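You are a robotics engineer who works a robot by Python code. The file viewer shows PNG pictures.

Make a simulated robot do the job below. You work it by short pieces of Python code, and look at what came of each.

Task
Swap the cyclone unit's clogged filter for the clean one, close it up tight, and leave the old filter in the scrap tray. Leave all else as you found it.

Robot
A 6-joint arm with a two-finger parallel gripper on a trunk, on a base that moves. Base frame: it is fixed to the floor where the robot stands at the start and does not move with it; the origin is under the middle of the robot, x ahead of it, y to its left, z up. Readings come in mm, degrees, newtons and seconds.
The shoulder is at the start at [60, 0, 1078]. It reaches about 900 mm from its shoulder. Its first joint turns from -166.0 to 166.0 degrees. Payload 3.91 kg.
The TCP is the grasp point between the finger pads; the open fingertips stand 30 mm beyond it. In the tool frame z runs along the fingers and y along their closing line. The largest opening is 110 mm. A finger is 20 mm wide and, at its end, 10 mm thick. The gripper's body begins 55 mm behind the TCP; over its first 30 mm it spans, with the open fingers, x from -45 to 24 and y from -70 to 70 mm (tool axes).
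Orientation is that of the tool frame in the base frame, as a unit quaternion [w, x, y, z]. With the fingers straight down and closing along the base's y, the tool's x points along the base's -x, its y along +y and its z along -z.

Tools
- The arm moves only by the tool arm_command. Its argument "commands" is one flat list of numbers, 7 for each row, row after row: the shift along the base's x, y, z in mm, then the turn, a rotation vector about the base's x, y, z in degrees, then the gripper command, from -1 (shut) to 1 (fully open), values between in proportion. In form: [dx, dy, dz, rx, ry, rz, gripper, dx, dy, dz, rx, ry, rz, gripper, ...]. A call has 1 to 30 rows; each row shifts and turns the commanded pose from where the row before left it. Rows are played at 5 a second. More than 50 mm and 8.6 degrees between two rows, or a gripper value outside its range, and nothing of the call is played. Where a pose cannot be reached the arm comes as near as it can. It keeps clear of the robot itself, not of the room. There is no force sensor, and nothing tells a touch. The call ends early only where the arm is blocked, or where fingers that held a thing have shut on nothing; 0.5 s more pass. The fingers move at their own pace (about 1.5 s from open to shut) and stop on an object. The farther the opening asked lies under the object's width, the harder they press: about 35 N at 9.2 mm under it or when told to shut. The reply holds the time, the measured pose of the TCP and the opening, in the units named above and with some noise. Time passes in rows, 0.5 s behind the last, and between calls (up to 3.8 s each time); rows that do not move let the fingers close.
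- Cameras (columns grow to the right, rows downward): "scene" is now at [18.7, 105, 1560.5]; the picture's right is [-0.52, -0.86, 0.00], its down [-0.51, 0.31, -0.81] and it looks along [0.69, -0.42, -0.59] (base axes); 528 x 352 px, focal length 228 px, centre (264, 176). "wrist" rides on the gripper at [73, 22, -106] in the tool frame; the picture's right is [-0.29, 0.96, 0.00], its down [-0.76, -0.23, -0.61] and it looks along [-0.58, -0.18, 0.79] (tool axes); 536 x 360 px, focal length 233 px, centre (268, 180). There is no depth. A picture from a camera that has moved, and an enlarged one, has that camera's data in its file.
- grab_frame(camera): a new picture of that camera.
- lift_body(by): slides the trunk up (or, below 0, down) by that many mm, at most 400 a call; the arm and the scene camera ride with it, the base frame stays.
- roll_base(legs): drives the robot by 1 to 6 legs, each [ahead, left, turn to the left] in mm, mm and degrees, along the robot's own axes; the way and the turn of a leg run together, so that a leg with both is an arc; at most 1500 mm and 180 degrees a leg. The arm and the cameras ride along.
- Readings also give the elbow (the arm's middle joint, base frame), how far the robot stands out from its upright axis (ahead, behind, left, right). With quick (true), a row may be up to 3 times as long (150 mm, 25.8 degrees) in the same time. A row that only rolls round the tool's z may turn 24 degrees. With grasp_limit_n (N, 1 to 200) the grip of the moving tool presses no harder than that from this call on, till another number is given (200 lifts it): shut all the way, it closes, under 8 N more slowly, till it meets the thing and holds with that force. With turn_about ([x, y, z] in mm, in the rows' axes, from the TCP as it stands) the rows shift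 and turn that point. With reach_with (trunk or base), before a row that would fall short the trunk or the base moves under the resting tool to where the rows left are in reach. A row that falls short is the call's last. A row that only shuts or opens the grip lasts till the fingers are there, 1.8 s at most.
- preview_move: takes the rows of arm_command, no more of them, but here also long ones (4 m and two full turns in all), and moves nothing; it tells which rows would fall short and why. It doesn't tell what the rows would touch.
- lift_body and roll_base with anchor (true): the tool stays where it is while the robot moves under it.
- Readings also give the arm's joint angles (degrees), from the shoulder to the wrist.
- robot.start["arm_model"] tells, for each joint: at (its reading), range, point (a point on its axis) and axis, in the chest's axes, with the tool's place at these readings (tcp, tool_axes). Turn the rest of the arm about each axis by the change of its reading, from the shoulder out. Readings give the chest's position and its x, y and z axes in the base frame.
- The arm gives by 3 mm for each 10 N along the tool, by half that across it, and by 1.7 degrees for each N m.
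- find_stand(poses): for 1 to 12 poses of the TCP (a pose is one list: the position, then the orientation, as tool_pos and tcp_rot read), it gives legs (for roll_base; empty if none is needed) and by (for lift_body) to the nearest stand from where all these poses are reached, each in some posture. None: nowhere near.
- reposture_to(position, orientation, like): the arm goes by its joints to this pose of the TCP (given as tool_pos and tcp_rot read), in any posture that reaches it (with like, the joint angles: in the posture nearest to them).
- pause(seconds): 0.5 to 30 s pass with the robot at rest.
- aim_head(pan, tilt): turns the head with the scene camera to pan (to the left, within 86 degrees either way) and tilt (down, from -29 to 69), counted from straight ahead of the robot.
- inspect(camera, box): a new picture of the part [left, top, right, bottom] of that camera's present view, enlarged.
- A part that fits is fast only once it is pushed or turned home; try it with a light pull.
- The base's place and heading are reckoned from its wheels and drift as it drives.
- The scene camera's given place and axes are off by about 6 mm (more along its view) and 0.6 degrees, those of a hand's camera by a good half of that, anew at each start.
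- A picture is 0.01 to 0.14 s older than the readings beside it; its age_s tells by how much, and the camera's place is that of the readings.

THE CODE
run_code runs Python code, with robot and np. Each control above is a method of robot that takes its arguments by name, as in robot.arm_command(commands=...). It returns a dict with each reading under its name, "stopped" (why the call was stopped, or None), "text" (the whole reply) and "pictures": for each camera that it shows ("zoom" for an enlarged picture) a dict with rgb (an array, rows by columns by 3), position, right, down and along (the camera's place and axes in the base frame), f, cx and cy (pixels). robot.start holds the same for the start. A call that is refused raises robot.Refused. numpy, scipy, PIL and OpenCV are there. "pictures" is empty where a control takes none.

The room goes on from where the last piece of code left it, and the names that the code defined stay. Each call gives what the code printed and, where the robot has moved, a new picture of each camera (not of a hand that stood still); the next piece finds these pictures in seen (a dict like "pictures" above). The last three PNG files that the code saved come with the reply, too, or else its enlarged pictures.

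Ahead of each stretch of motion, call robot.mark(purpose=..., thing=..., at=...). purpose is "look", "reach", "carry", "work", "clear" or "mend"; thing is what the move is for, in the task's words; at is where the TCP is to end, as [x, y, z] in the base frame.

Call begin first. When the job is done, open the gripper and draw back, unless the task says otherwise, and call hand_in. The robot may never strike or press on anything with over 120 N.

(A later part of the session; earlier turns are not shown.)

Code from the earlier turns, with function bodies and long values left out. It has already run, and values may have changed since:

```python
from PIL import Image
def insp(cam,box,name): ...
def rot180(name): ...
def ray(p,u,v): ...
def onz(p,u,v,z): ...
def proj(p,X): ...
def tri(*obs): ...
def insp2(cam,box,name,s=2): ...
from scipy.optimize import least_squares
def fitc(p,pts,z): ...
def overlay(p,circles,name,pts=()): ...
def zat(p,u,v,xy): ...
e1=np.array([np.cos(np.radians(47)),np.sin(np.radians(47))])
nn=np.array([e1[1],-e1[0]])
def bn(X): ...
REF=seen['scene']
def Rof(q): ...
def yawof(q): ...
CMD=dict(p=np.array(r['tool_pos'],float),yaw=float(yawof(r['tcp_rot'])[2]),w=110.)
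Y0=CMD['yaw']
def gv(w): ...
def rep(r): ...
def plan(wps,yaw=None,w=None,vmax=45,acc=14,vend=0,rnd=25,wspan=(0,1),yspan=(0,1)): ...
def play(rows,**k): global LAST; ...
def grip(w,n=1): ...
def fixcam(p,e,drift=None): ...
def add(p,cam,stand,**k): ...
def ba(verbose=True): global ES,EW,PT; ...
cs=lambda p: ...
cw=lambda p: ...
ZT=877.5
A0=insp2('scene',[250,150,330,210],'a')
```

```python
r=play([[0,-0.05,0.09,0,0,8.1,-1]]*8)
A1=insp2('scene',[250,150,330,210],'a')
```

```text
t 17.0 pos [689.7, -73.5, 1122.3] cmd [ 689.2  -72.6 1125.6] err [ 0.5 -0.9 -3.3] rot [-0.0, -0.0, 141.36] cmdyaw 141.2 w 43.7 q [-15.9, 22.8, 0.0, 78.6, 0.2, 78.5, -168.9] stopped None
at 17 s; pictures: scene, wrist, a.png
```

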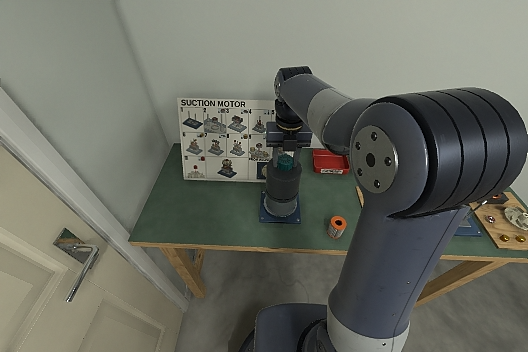

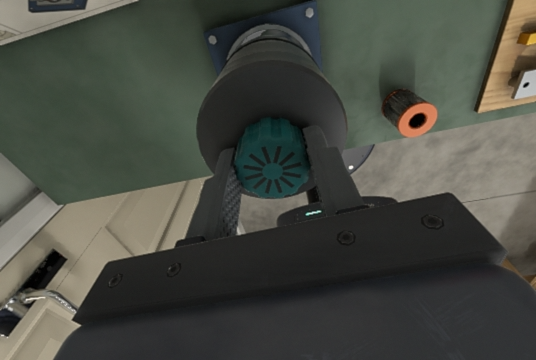

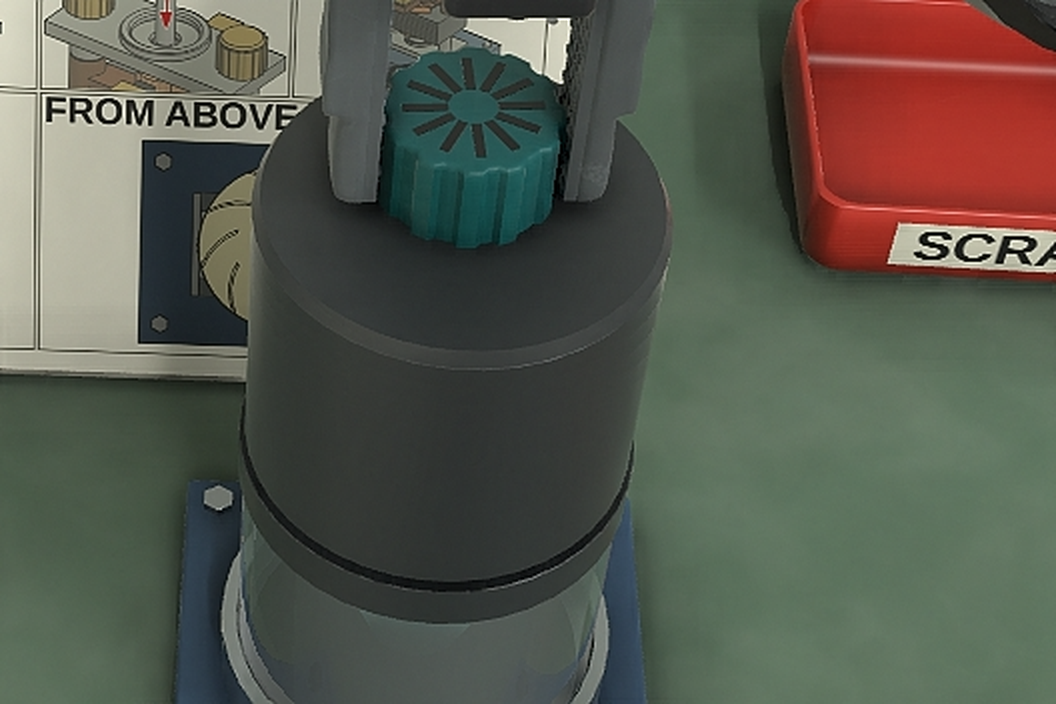

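```python
import cv2
def knobpix(p):
    im=p['rgb'].astype(float)
    m=((im[...,1]-im[...,0])>28)&((im[...,2]-im[...,0])>24)&(np.abs(im[...,1]-im[...,2])<18)
    n,l,st,ce=cv2.connectedComponentsWithStats(m.astype(np.uint8));i=1+st[1:,4].argmax()
    return st[i]
def shift(pa,pb,box):
    l,t,r_,b=box
    A=cv2.cvtColor(pa['rgb'],cv2.COLOR_RGB2GRAY).astype(np.float32);B=cv2.cvtColor(pb['rgb'],cv2.COLOR_RGB2GRAY).astype(np.float32)
    m=cv2.matchTemplate(B[t-40:b+40,l-12:r_+12],A[t:b,l:r_],cv2.TM_CCOEFF_NORMED)
    j,i=np.unravel_index(m.argmax(),m.shape)
    dj=0 if j in(0,m.shape[0]-1) else .5*(m[j-1,i]-m[j+1,i])/(m[j-1,i]-2*m[j,i]+m[j+1,i])
    return int(i-12),round(float(j+dj-40),2),round(float(m.max()),3)
BOXC=(300,290,630,395)
kz=(proj(cs(A0),[*(PT['knob'][:2]-51*nn),1081])-proj(cs(A0),[*(PT['knob'][:2]-51*nn),1080]))[1]
def coverrise(name='a'):
    p=insp2('scene',[250,150,330,210],name);s=shift(A0,p,BOXC);print('cover shift',s,'rise mm',round(s[1]/kz,2),'bg',shift(A0,p,(130,135,230,370)));return p
print(shift(A0,A1,BOXC),kz)
def spin(tot,w,step=24):
    n=int(np.ceil(abs(tot)/step))+1
    v=np.ones(n);v[0]=v[-1]=.5;v*=tot/v.sum()
    return [[0,0,0,0,0,x,gv(w)] for x in v]
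TURNED=CMD['yaw']-Y0
robot.mark(purpose='reach',thing='cyclone unit cover',at=[689.2,-72.6,1122.6])
r=play([[0,0,-3,0,0,0,gv(44)]]+grip(62)+spin(-330,62,23.8)+grip(0))
A1=coverrise()
```

```text
(2, -5.67, 0.925) -2.7805968875874214
t 21.9 pos [687.4, -73.5, 1123.0] cmd [ 689.2  -72.6 1122.6] err [-1.8 -0.9  0.4] rot [-0.0, -0.17, 171.17] cmdyaw -188.8 w 43.3 q [-15.9, 22.9, 0.0, 78.6, 0.2, 78.6, 161.4] stopped None
cover shift (1, -5.83, 0.933) rise mm 2.1 bg (0, -0.0, 1.0)
at 22 s; pictures: scene, wrist, a.png
```

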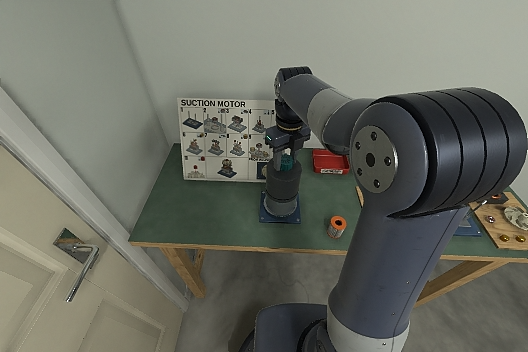

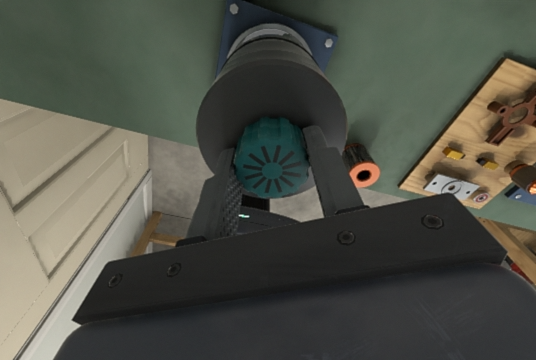

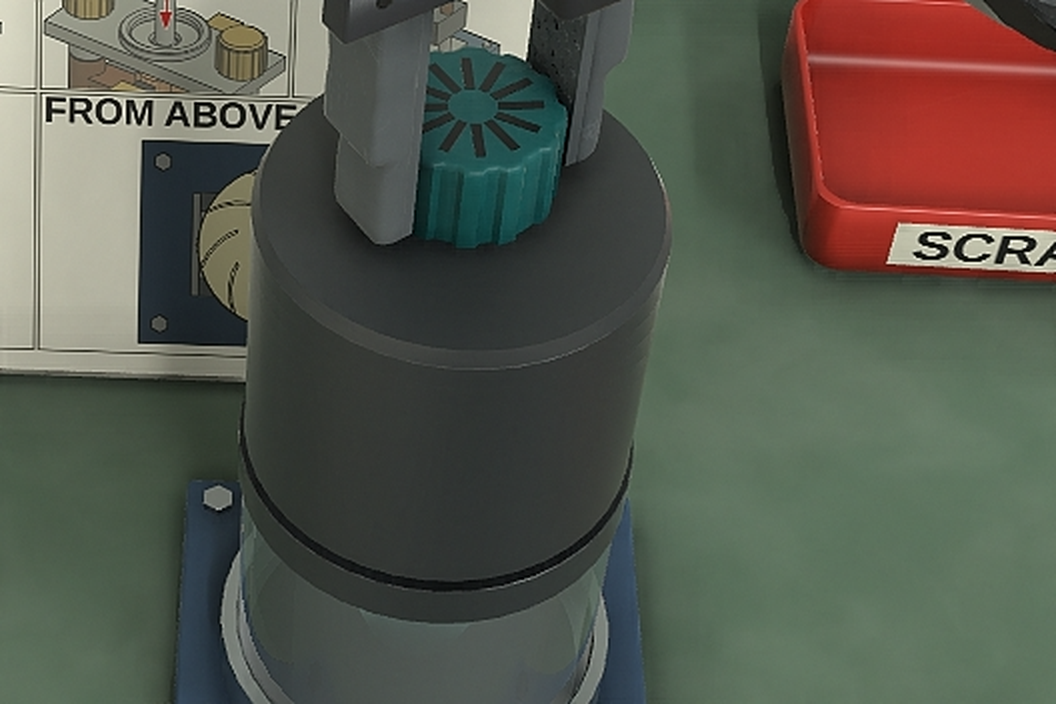

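```python
robot.mark(purpose='work',thing='cyclone unit cover',at=[689.2,-72.6,1127])
r=play([[0,0,4,0,0,5.4,-1]]+spin(140,0,20));TURNED+=145.4
A1=coverrise();print(TURNED,'expected',TURNED/90)
```

```text
t 24.1 pos [687.8, -73.1, 1125.0] cmd [ 689.2  -72.6 1126.6] err [-1.4 -0.5 -1.6] rot [-0.23, 0.0, -43.43] cmdyaw -43.4 w 43.3 q [-16.1, 22.8, 0.0, 78.4, -0.2, 78.8, 16.2] stopped None
cover shift (2, -9.9, 0.956) rise mm 3.56 bg (0, 0.02, 0.998)
330.0 expected 3.6666666666666665
at 24 s; pictures: scene, wrist, a.png
```

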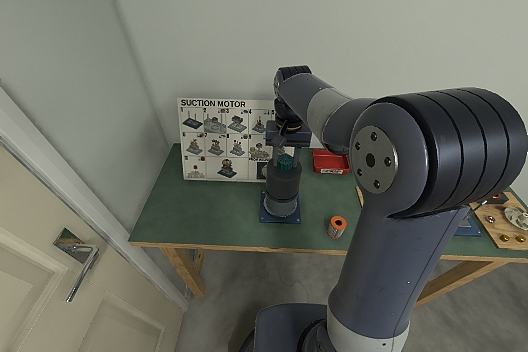

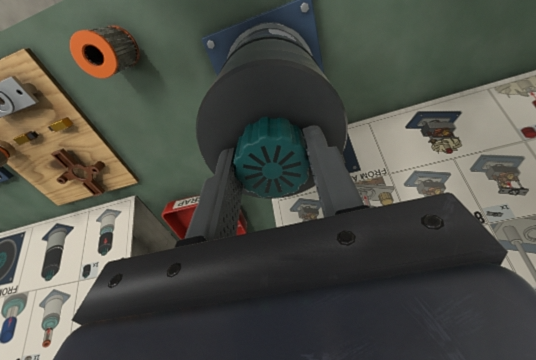

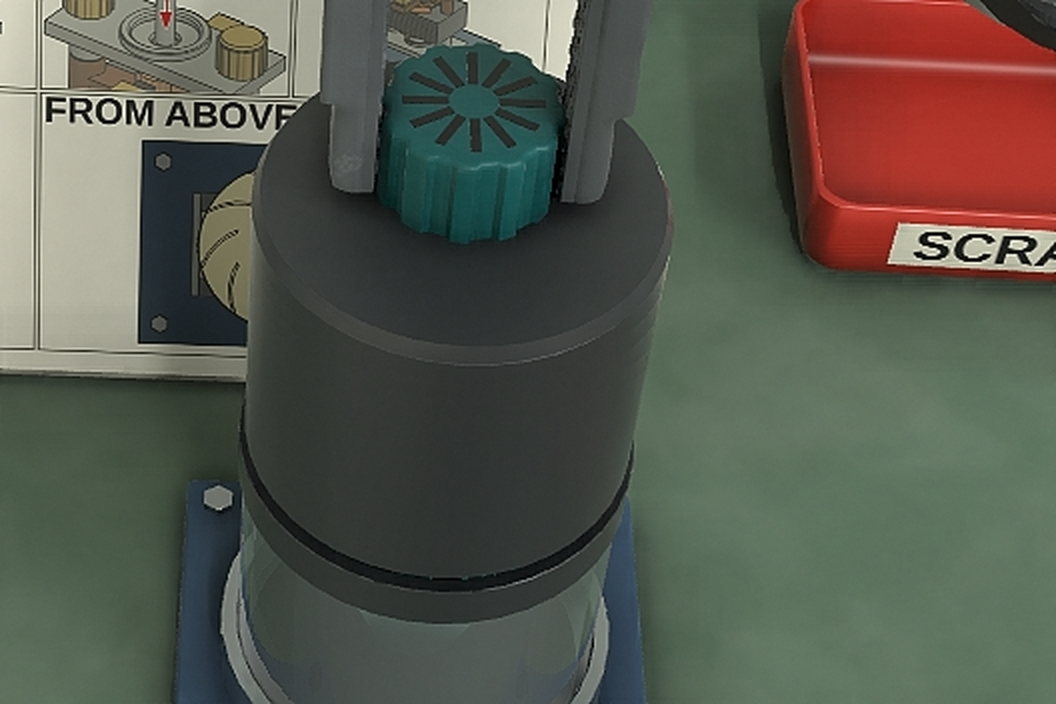

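```python
r=play([[0,0,2,0,0,8,-1]]+spin(62,0,21));TURNED+=70
A1=coverrise();print(TURNED,'expected',TURNED/90)
```

```text
t 25.4 pos [688.4, -73.1, 1125.2] cmd [ 689.2  -72.6 1128.6] err [-0.8 -0.5 -3.4] rot [-0.23, 0.0, 26.93] cmdyaw 26.6 w 43.3 q [-16.0, 22.6, 0.0, 78.5, 0.0, 78.6, -54.2] stopped None
cover shift (4, -12.02, 0.921) rise mm 4.32 bg (1, -0.04, 0.986)
400.0 expected 4.444444444444445
at 25 s; pictures: scene, wrist, a.png
```

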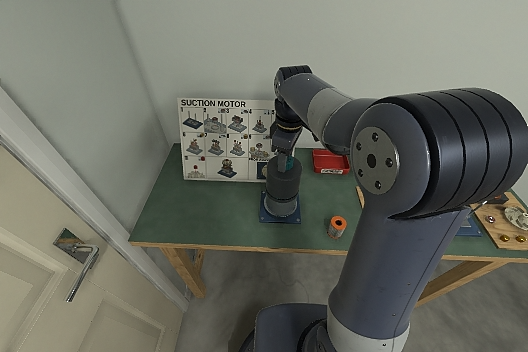

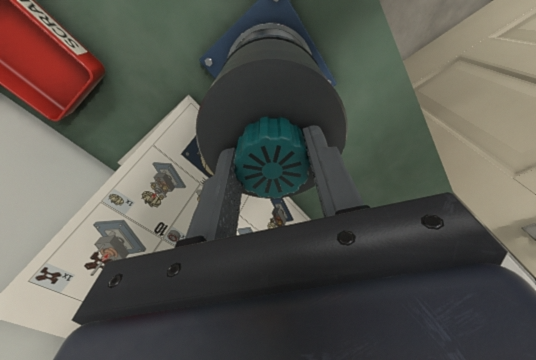

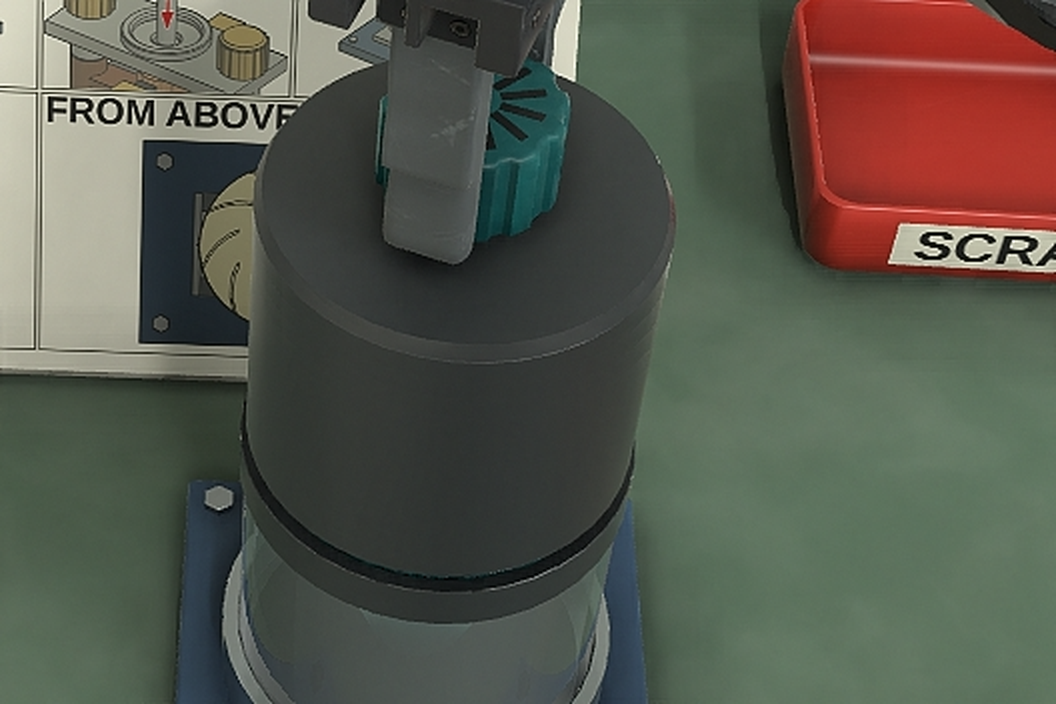

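```python
r=play([[0,0,1.2,0,0,8,-1]]+spin(107,0,22));TURNED+=115
A1=coverrise();print(TURNED,'expected',TURNED/90)
```

```text
t 27.1 pos [687.9, -74.0, 1130.3] cmd [ 689.2  -72.6 1129.8] err [-1.3 -1.4  0.5] rot [-0.0, 0.3, 141.72] cmdyaw 141.6 w 43.3 q [-16.0, 22.5, 0.0, 77.8, -0.1, 79.5, -169.0] stopped None
cover shift (5, -28.15, 0.947) rise mm 10.12 bg (0, 0.02, 0.989)
515.0 expected 5.722222222222222
at 27 s; pictures: scene, wrist, a.png
```

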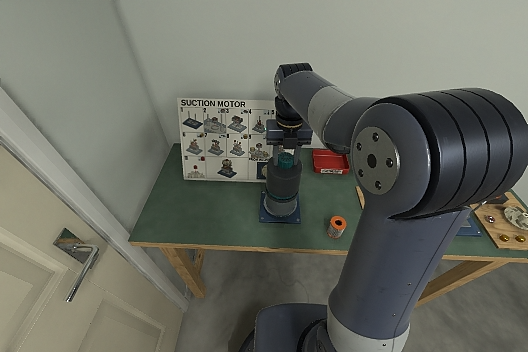

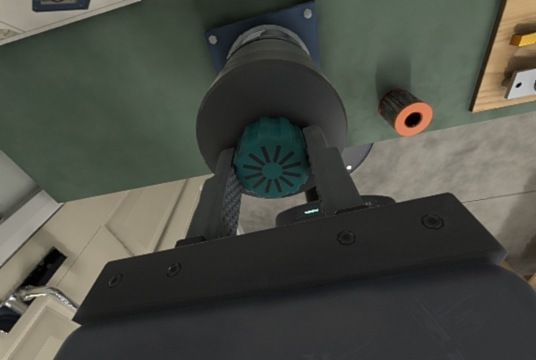

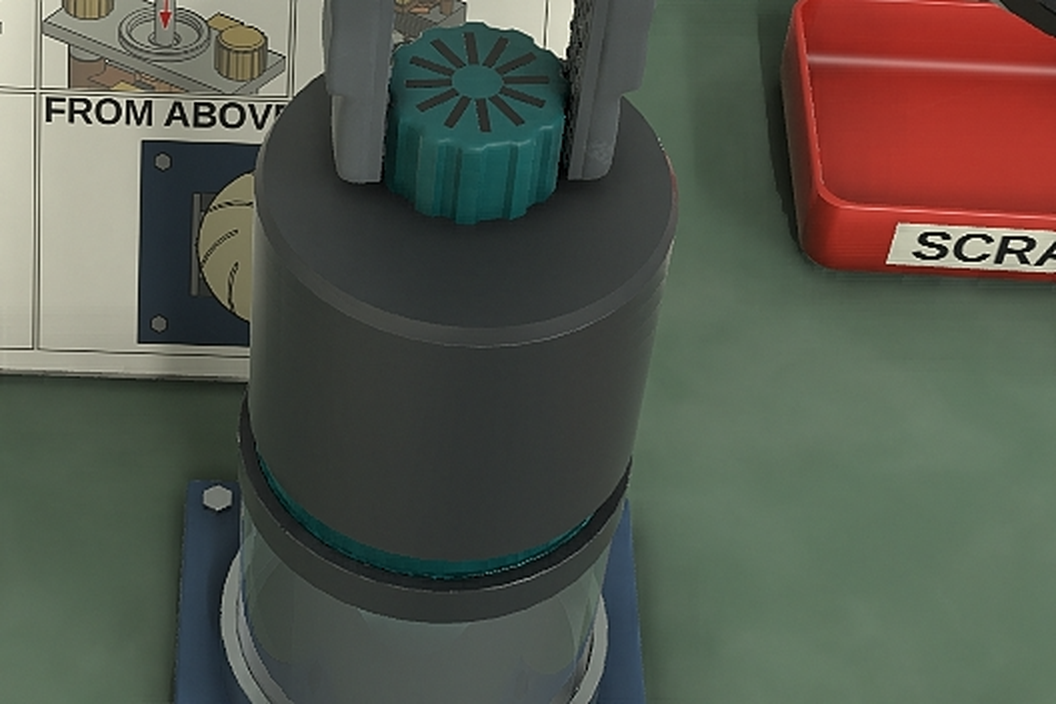

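```python
U=np.array([688.2,-73.0])
def B(e,n,z): return np.r_[e*e1+n*nn,z]
print('unit',bn(U),'cover bottom',zat(cs(A1),462,561,U-51*nn),'ring top',zat(cs(A1),455,591,U-53*nn))
print([bn(onz(cs(REF),*q,ZT)) for q in [(129,241),(300,250),(183,180),(260,182),(361,182),(356,188)]])
YFREE=CMD['yaw']
PC=B(595,525,1003)
rows=plan([[689.2,-72.6,1262],[*PC[:2],1262],[*PC[:2],1015]],yaw=Y0+90,rnd=[30,70],vmax=32,acc=8,yspan=(0.22,1))
print(len(rows),robot.preview_move(commands=[float(x) for row in rows for x in row])['text'])
robot.mark(purpose='carry',thing='cyclone unit cover',at=list(PC))
A=np.cumsum(np.array(rows)[:,:6],0);print(A)
```

```text
unit [416.  553.1] cover bottom [ 646.6  -41.9 1006.4] ring top [645.9 -39.9 996. ]
[array([891.8, 399.3]), array([352.5, 399.9]), array([795.6, 661.1]), array([493.8, 669. ]), array([ 97.5, 693. ]), array([123.9, 661. ])]
24 every row is in reach
[[   0.     0.     2.9    0.     0.     0. ]
 [   0.     0.    11.5    0.     0.     0. ]
 [   0.     0.    25.8    0.     0.     0. ]
 [   0.     0.    45.8    0.     0.     0. ]
 [   0.     0.    71.4    0.     0.     0. ]
 [   0.     0.    98.4    0.     0.    -0.4]
 [   3.8    5.7  123.9    0.     0.    -2.3]
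 [  17.7   26.3  132.2    0.     0.    -5.4]
 [  32.8   48.8  132.2    0.     0.    -9.8]
 [  47.9   71.3  132.2    0.     0.   -15.1]
 [  63.    93.8  132.1    0.     0.   -21.2]
 [  77.9  115.9  128.1    0.     0.   -27.9]
 [  90.8  135.2  114.7    0.     0.   -35.1]
 [  98.3  146.3   91.5    0.     0.   -42.6]
 [ 100.5  149.6   64.8    0.     0.   -50.2]
 [ 100.5  149.7   37.8    0.     0.   -57.8]
 [ 100.5  149.7   10.7    0.     0.   -65.1]
 [ 100.5  149.7  -16.4    0.     0.   -72. ]
 [ 100.5  149.7  -43.5    0.     0.   -78.3]
 [ 100.5  149.7  -69.     0.     0.   -83.8]
 [ 100.5  149.7  -89.1    0.     0.   -88.5]
 [ 100.5  149.7 -103.4    0.     0.   -92. ]
 [ 100.5  149.7 -112.     0.     0.   -94.2]
 [ 100.5  149.7 -114.8    0.     0.   -95. ]]
at 27 s; pictures: scene, wrist
```

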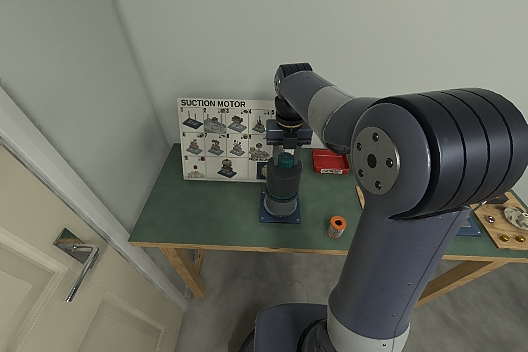

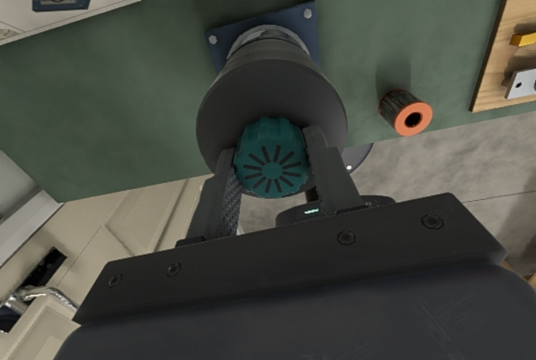

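```python
r=play(plan([[689.2,-72.6,1232]],vmax=30,acc=8))
a=insp2('scene',[240,125,340,205],'a')
```

```text
t 29.2 pos [687.1, -74.3, 1233.1] cmd [ 689.2  -72.6 1232. ] err [-2.1 -1.7  1.1] rot [-0.15, 0.15, 141.57] cmdyaw 141.6 w 43.3 q [-16.0, 20.5, 0.0, 62.8, -0.1, 96.5, -168.8] stopped None
at 29 s; pictures: scene, wrist, a.png
```

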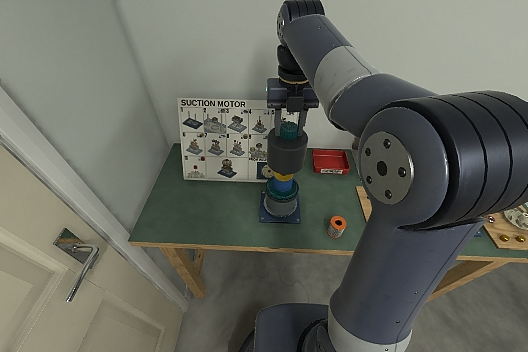

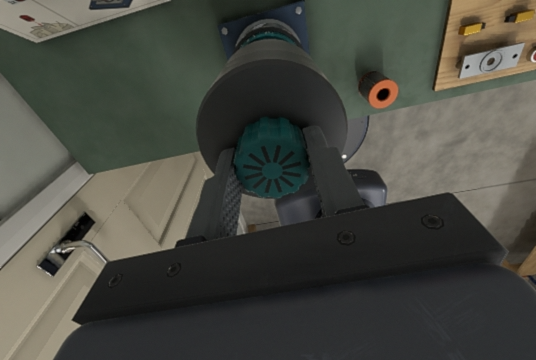

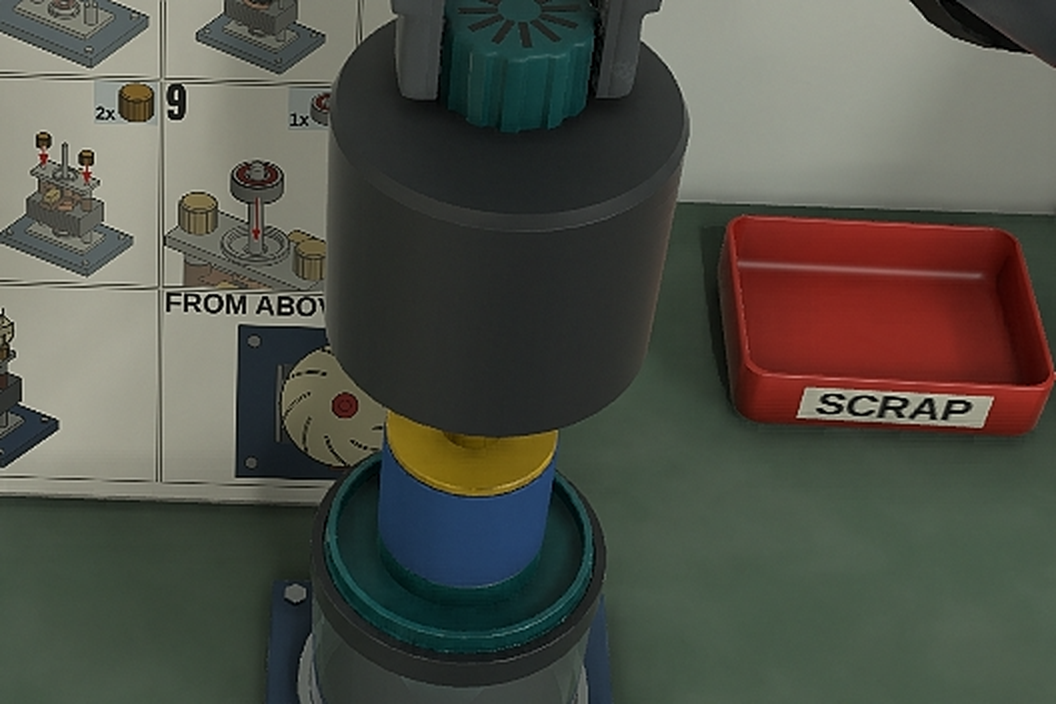

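```python
print(zat(cs(a),470,495,U-29*nn))
robot.mark(purpose='carry',thing='cyclone unit cover',at=list(PC))
rows=plan([[*PC[:2],1240],[*PC[:2],1005]],yaw=Y0+95,rnd=70,vmax=32,acc=8)
r=play(rows+[[0,0,-2,0,0,0,-1]]*2)
a=insp2('scene',[185,165,265,230],'a')
ST0=insp2('scene',[250,150,330,210],'b')
```

```text
[ 667.6  -52.7 1055.3]
t 33.5 pos [789.2, 76.0, 1005.4] cmd [ 789.7   77.1 1001. ] err [-0.5 -1.1  4.4] rot [-0.12, -0.24, 51.95] cmdyaw 51.6 w 43.3 q [-37.4, 38.1, 0.0, 77.4, 0.0, 64.2, -57.8] stopped None
at 34 s; pictures: scene, wrist, a.png, b.png
```

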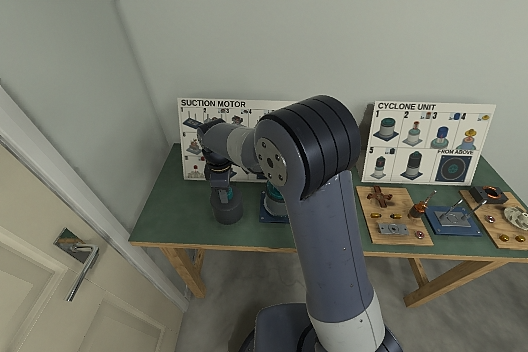

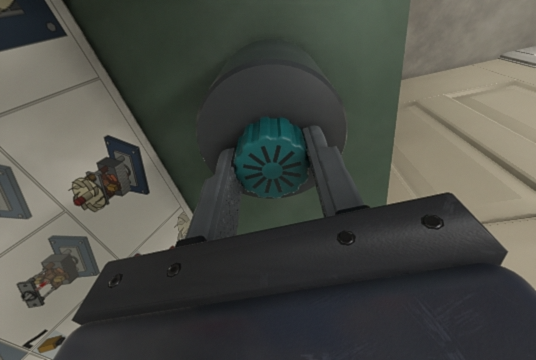

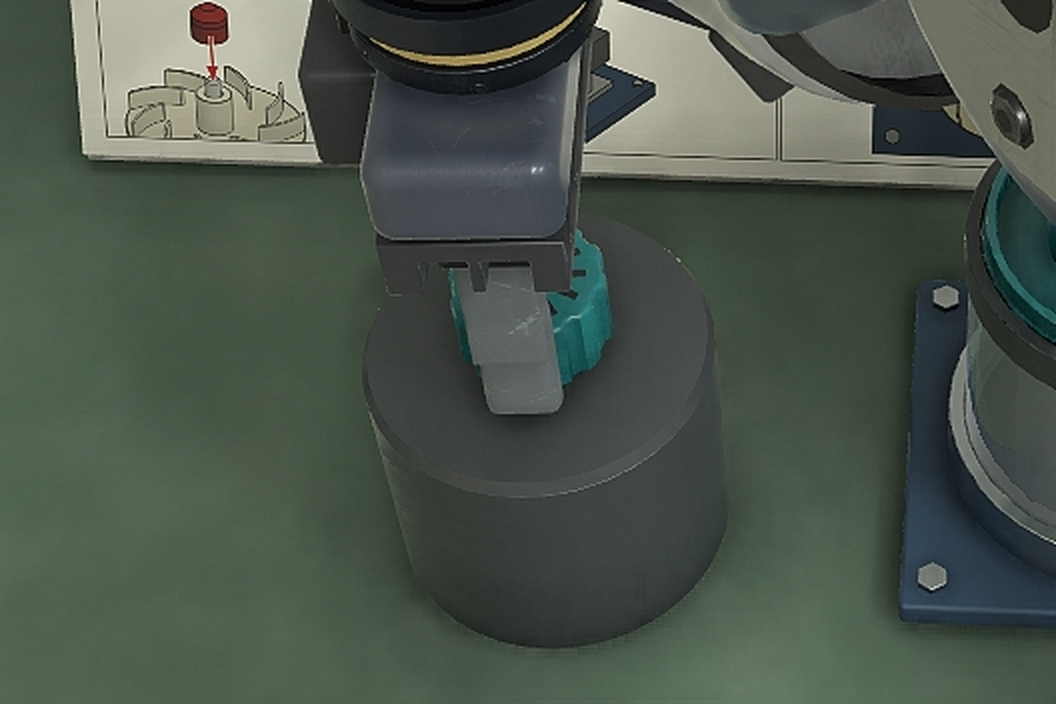

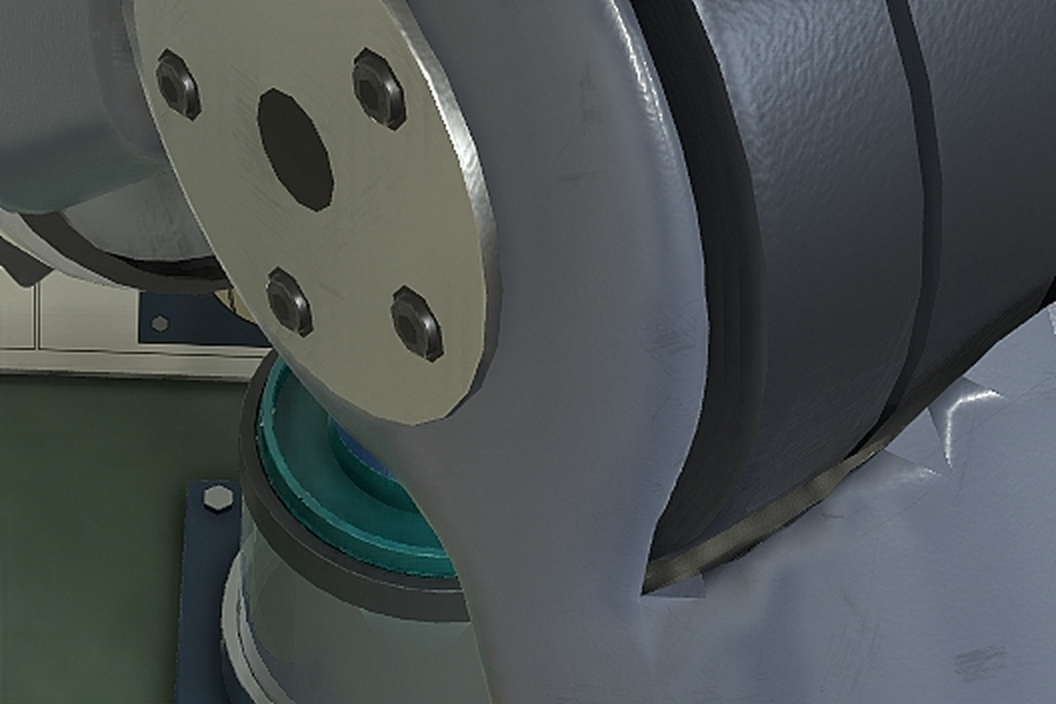

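```python
PCOVER=np.array([*PC[:2],1004.5]);YCOVER=CMD['yaw']
robot.mark(purpose='clear',thing='cyclone unit cover',at=list(PCOVER))
r=play([[0,0,3,0,0,0,gv(40)]]+grip(64))
tgt=[689.2,-72.6,1122]
robot.mark(purpose='reach',thing='yellow filter cap',at=tgt)
r=play(plan([[*PC[:2],1150],[689.2,-72.6,1150],tgt],yaw=Y0,w=50,rnd=[75,26],vmax=35,acc=10,yspan=(0.1,1),wspan=(.4,.7)))
ST0=insp2('scene',[250,150,330,210],'a')
W5=insp2('wrist',[170,10,370,170],'b')
```

```text
t 34.2 pos [788.6, 78.1, 1005.4] cmd [ 789.7   77.1 1004. ] err [-1.1  1.   1.4] rot [-0.12, -0.12, 51.95] cmdyaw 51.6 w 64.5 q [-37.5, 38.1, 0.0, 77.6, 0.0, 64.2, -57.7] stopped None
t 38.7 pos [686.7, -73.1, 1123.4] cmd [ 689.2  -72.6 1122. ] err [-2.5 -0.5  1.4] rot [0.0, 0.12, -43.43] cmdyaw -43.4 w 49.8 q [-15.9, 22.9, 0.0, 78.6, 0.0, 78.5, 15.9] stopped None
at 39 s; pictures: scene, wrist, a.png, b.png
```

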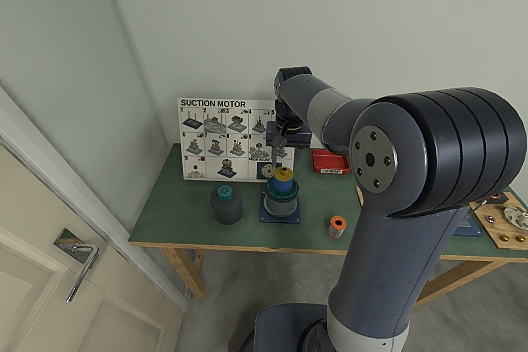

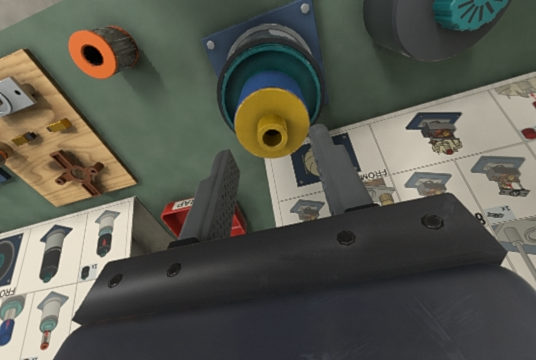

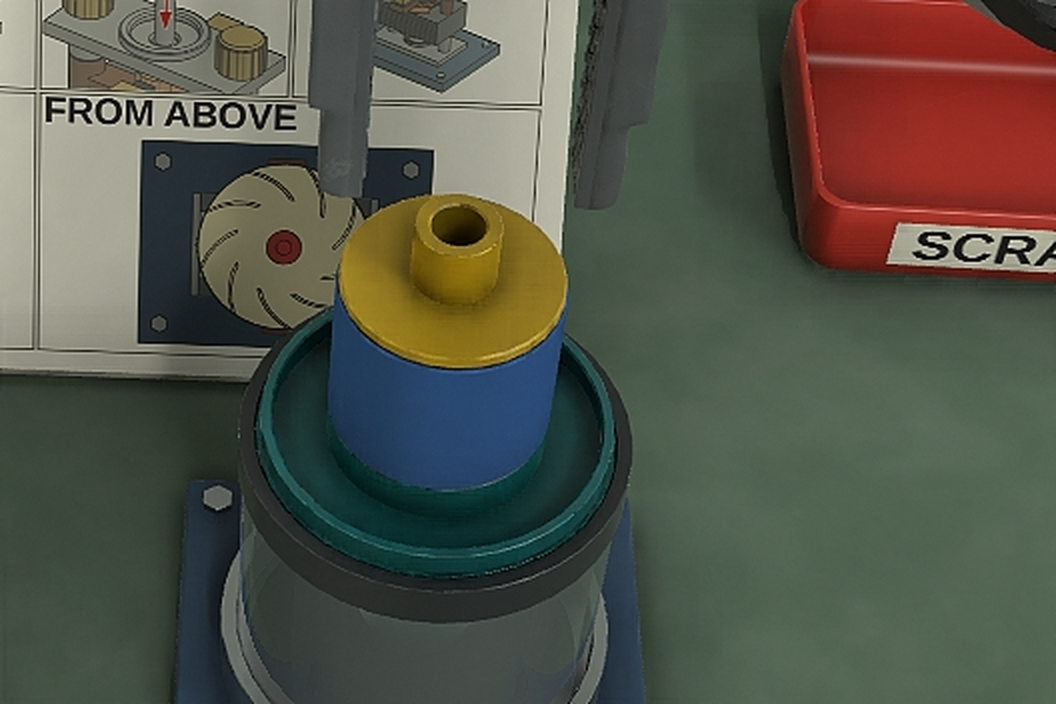

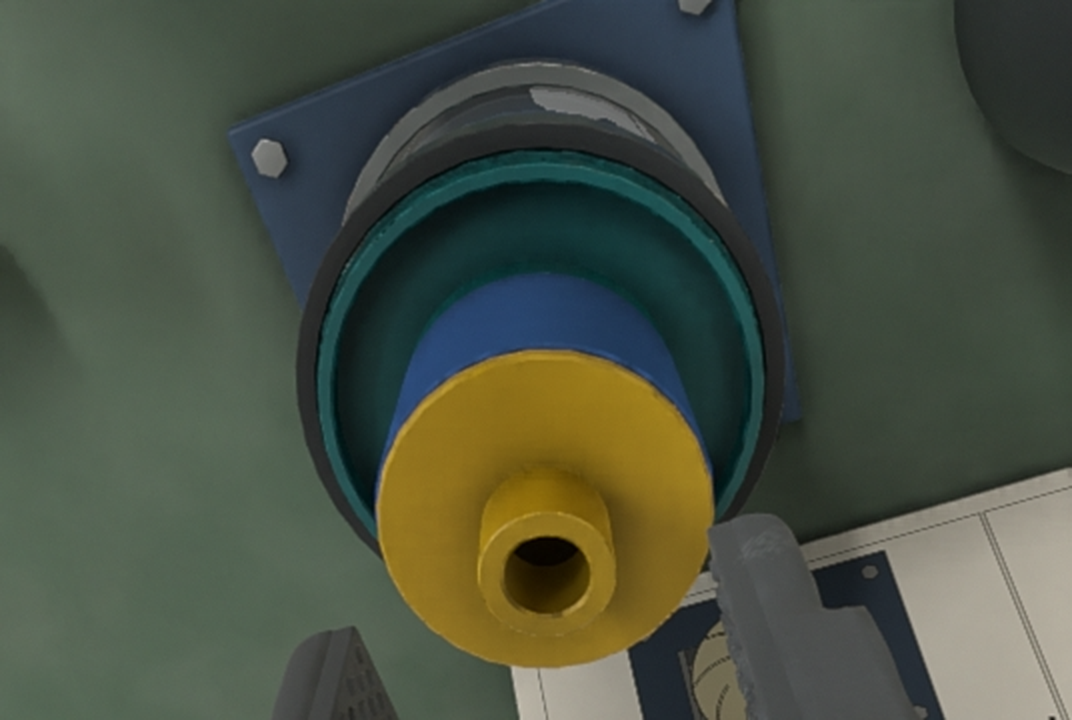

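```python
def fit3(obs,z0,xy=None):
    def res(q):
        c=q[:2] if xy is None else xy
        return np.concatenate([np.linalg.norm(np.array([onz(p,u,v,q[2])[:2] for u,v in pts])-c,axis=1)-q[3] for p,pts in obs])
    c0=np.mean([onz(obs[0][0],u,v,z0)[:2] for u,v in obs[0][1]],0)
    s=least_squares(res,[*c0,z0,20]);x=s.x.copy()
    if xy is not None: x[:2]=xy
    return x,round(float(np.std(s.fun)),2)
print('stem top',tri((cs(ST0),459,224),(cw(W5),546,576)),zat(cs(ST0),459,224,U),zat(cw(W5),546,576,U))
print('stem',fit3([(cs(ST0),[(415,224),(503,226),(459,258)]),(cw(W5),[(478,575),(616,572),(546,511),(546,636)])],1076))
print('stem base',zat(cs(ST0),453,305,U-10*nn))
print('disc',fit3([(cs(ST0),[(338,275),(568,285),(455,364),(400,201),(520,213)]),(cw(W5),[(380,510),(713,500),(545,353),(548,667),(440,630),(425,400)])],1058))
print('sleeve bottom',fit3([(cs(ST0),[(329,410),(345,450),(390,481),(440,490),(500,476),(540,442)])],1010,U))
print('seat bottom',fit3([(cs(ST0),[(332,445),(360,490),(440,516),(500,503),(540,465)])],1000,U))
print('lip top',fit3([(cs(ST0),[(260,420),(300,510),(440,560),(560,522),(612,440)])],1000,U))
```

```text
stem top (array([ 688.1,  -73.3, 1076. ]), [0.4, 0.4]) [ 688.3  -72.9 1076. ] [ 687.7  -73.4 1076.8]
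stem (array([ 688.8,  -74.1, 1074.2,   11. ]), 0.31)
stem base [ 681.1  -66.  1057. ]
disc (array([ 689. ,  -74. , 1055.4,   29.1]), 0.34)
sleeve bottom (array([ 688.2,  -73. , 1006.5,   29.5]), 0.7)
seat bottom (array([688.2, -73. , 995.2,  29.3]), 0.29)
lip top (array([688.2, -73. , 999.9,  47.2]), 1.1)
at 39 s; pictures: none, as the robot has not moved
```

```python
UC=np.array([689.5,-72.6])
tgt=[*UC,1089.5]
robot.mark(purpose='reach',thing='yellow filter cap',at=tgt)
r=play(plan([tgt],w=38,acc=8)+grip(0));G_cap=r
CAP0=insp2('scene',[250,150,330,210],'a');CAPW0=insp2('wrist',[190,70,350,210],'c')
robot.mark(purpose='work',thing='yellow filter cap',at=[*UC,1096.5])
r=play([[0,0,x,0,0,0,-1] for x in (2,2.5,2.5)])
a=insp2('scene',[250,150,330,210],'b')
```

```text
t 40.5 pos [688.6, -73.9, 1091.7] cmd [ 689.5  -72.6 1089.5] err [-0.9 -1.3  2.2] rot [-0.12, 0.35, -43.33] cmdyaw -43.4 w 20.9 q [-16.0, 24.7, 0.0, 81.9, -0.1, 73.5, 16.1] stopped None
t 41.5 pos [688.8, -74.0, 1097.2] cmd [ 689.5  -72.6 1096.5] err [-0.7 -1.4  0.7] rot [-0.12, 0.35, -43.33] cmdyaw -43.4 w 20.9 q [-16.0, 24.3, 0.0, 81.2, -0.1, 74.6, 16.0] stopped None
at 42 s; pictures: scene, wrist, a.png, c.png, b.png
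```

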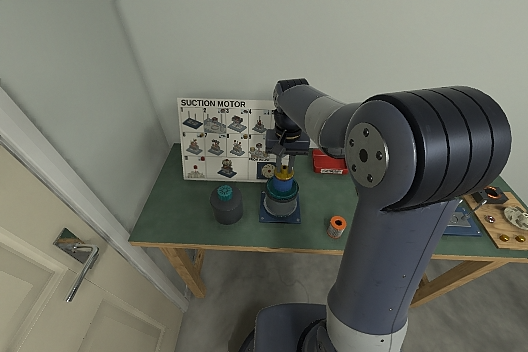

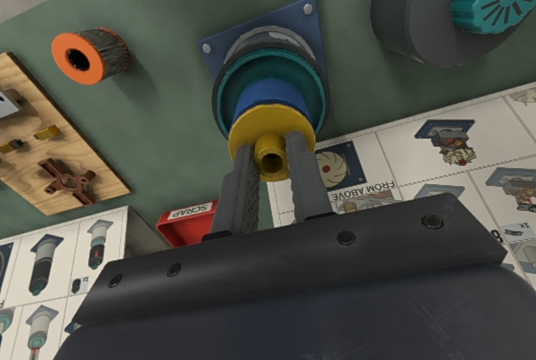

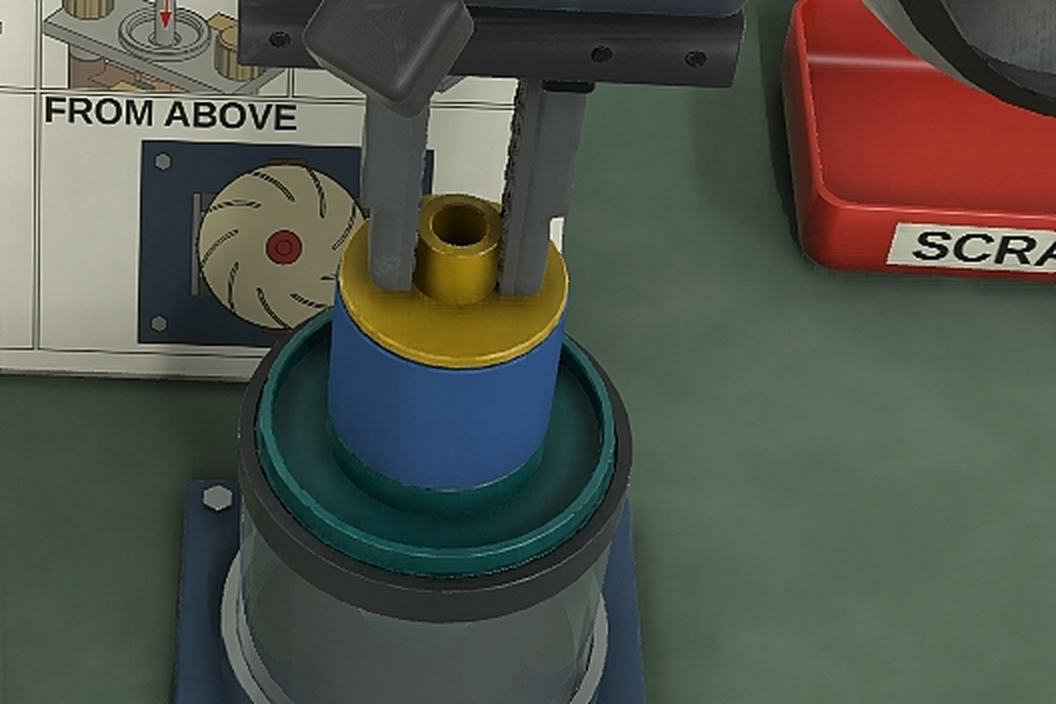

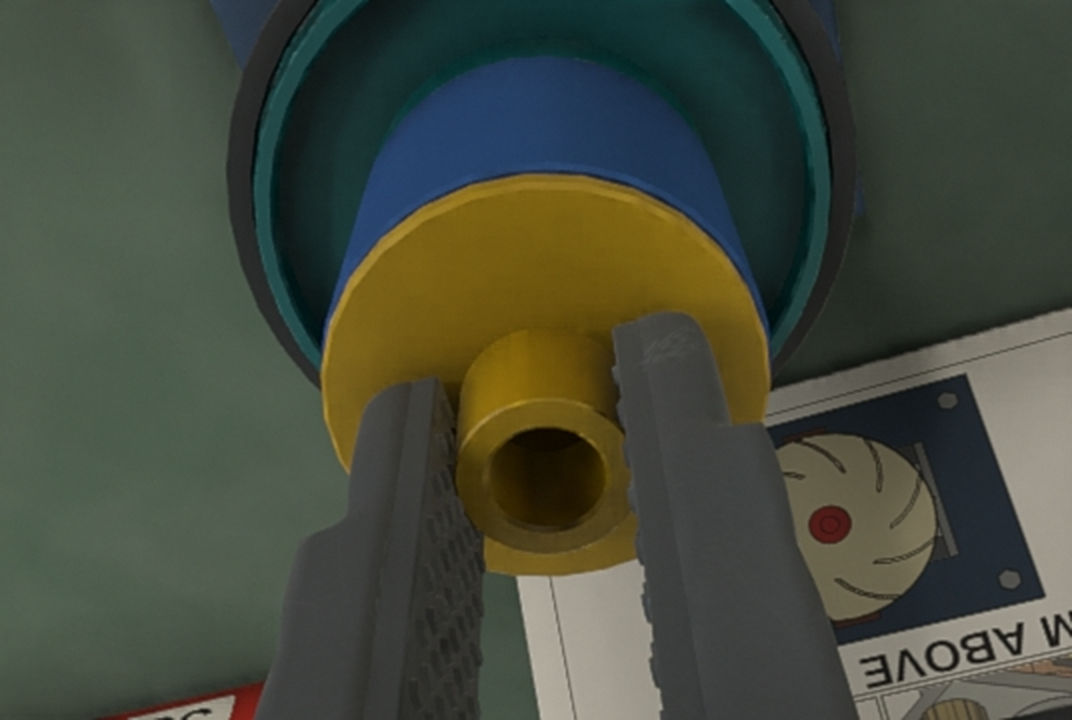

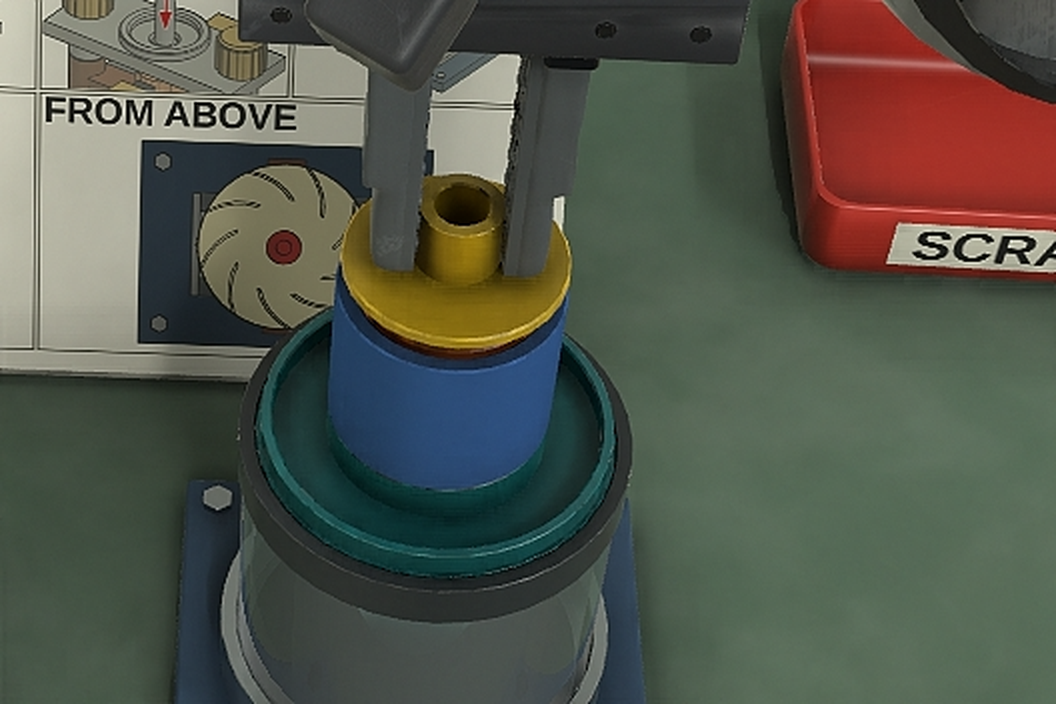

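```python
PCAP=B(245,645,932)
robot.mark(purpose='carry',thing='yellow filter cap',at=list(PCAP))
r=play(plan([[*UC,1150],[*PCAP[:2],1150],[*PCAP[:2],936]],rnd=[30,90],vmax=36,acc=9)+[[0,0,-2,0,0,0,-1]]*2)
a=insp2('scene',[300,165,370,215],'a');b=insp2('wrist',[190,70,350,210],'b')
```

```text
t 46.0 pos [638.7, -261.3, 933.4] cmd [ 638.8 -260.7  932. ] err [-0.1 -0.6  1.4] rot [-0.12, 0.23, -43.33] cmdyaw -43.4 w 20.9 q [5.5, 47.6, 0.0, 75.1, -0.2, 57.5, -5.4] stopped None
at 46 s; pictures: scene, wrist, a.png, b.png
```

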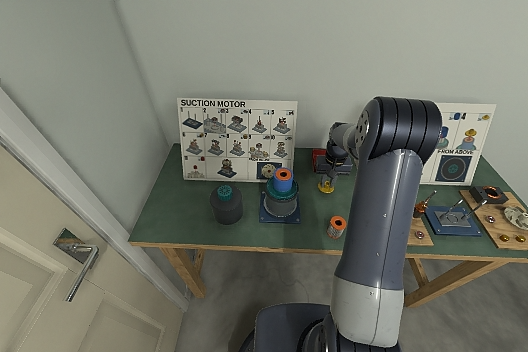

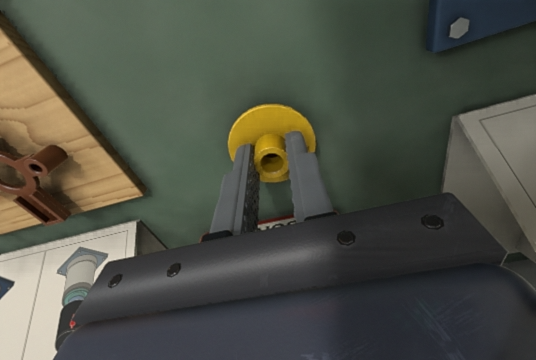

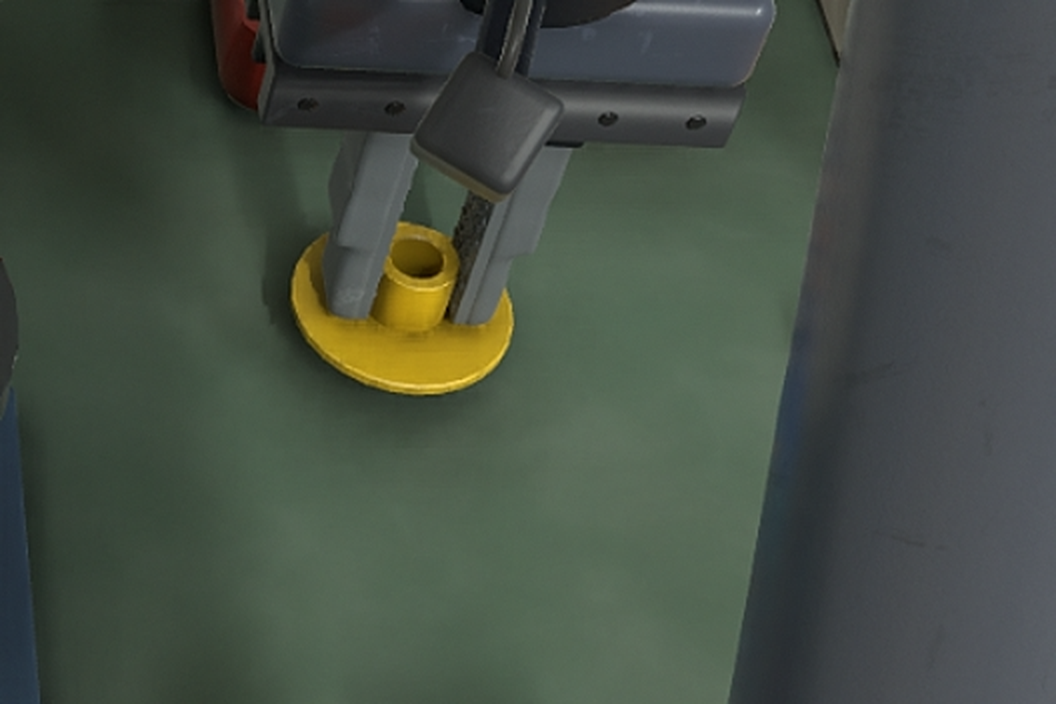

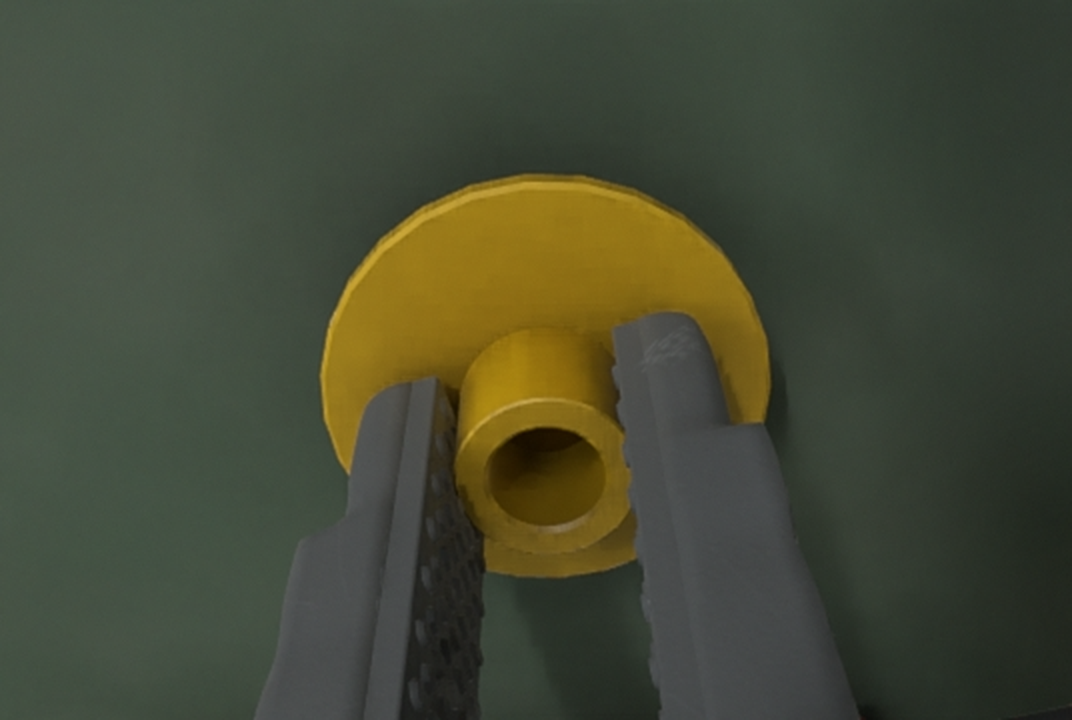

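```python
def handbox():
    p=cs(seen['scene']);c=proj(p,CMD['p']+[0,0,-15]);return [int(c[0]-33),int(c[1]-22),int(c[0]+33),int(c[1]+22)]
def snap(box):
    p=dict(robot.inspect(camera='scene',box=box)['pictures']['zoom']);im=Image.fromarray(p['rgb']);p['rgb']=np.array(im.resize((im.width*2,im.height*2),Image.LANCZOS));p['f']*=2;p['cx']*=2;p['cy']*=2;return p
def touchdown(step=3,nmax=4,half=30):
    box=handbox();p0=snap(box);X=CMD['p']+[0,0,-22];c=proj(cs(p0),X);k=(proj(cs(p0),X+[0,0,1])-c)[1];sx=abs((proj(cs(p0),X+[*e1,0])-c)[0])
    bx=(int(c[0]-half*sx),int(c[1]-60),int(c[0]+half*sx),int(c[1]+70));z0=CMD['p'][2]
    for i in range(nmax):
        play([[0,0,-step,0,0,0,gv(CMD['w'])]]);s=shift(p0,snap(box),bx);z=z0+s[1]/k
        print('  seen z',round(z,1),'cmd',round(CMD['p'][2],1),s)
        if z-CMD['p'][2]>0.9: return z
    return None
zc=touchdown(3,3,25);print(zc)
a=insp2('scene',[300,165,370,215],'a');ST1=insp2('scene',[250,150,330,210],'b')
```

```text
t 46.7 pos [638.7, -260.8, 929.7] cmd [ 638.8 -260.7  929. ] err [-0.1 -0.1  0.7] rot [-0.12, 0.23, -43.33] cmdyaw -43.4 w 20.9 q [5.6, 47.9, 0.0, 75.2, -0.2, 57.1, -5.5] stopped None
  seen z 928.7 cmd 929.0 (-2, 9.25, 0.98)
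t 47.0 pos [638.2, -260.0, 929.7] cmd [ 638.8 -260.7  926. ] err [-0.6  0.7  3.7] rot [-0.23, 0.23, -43.33] cmdyaw -43.4 w 20.9 q [5.6, 48.0, 0.0, 75.2, -0.2, 56.9, -5.4] stopped None
  seen z 927.8 cmd 926.0 (-2, 11.75, 0.982)
927.7668250387468
at 47 s; pictures: scene, wrist, a.png, b.png
```

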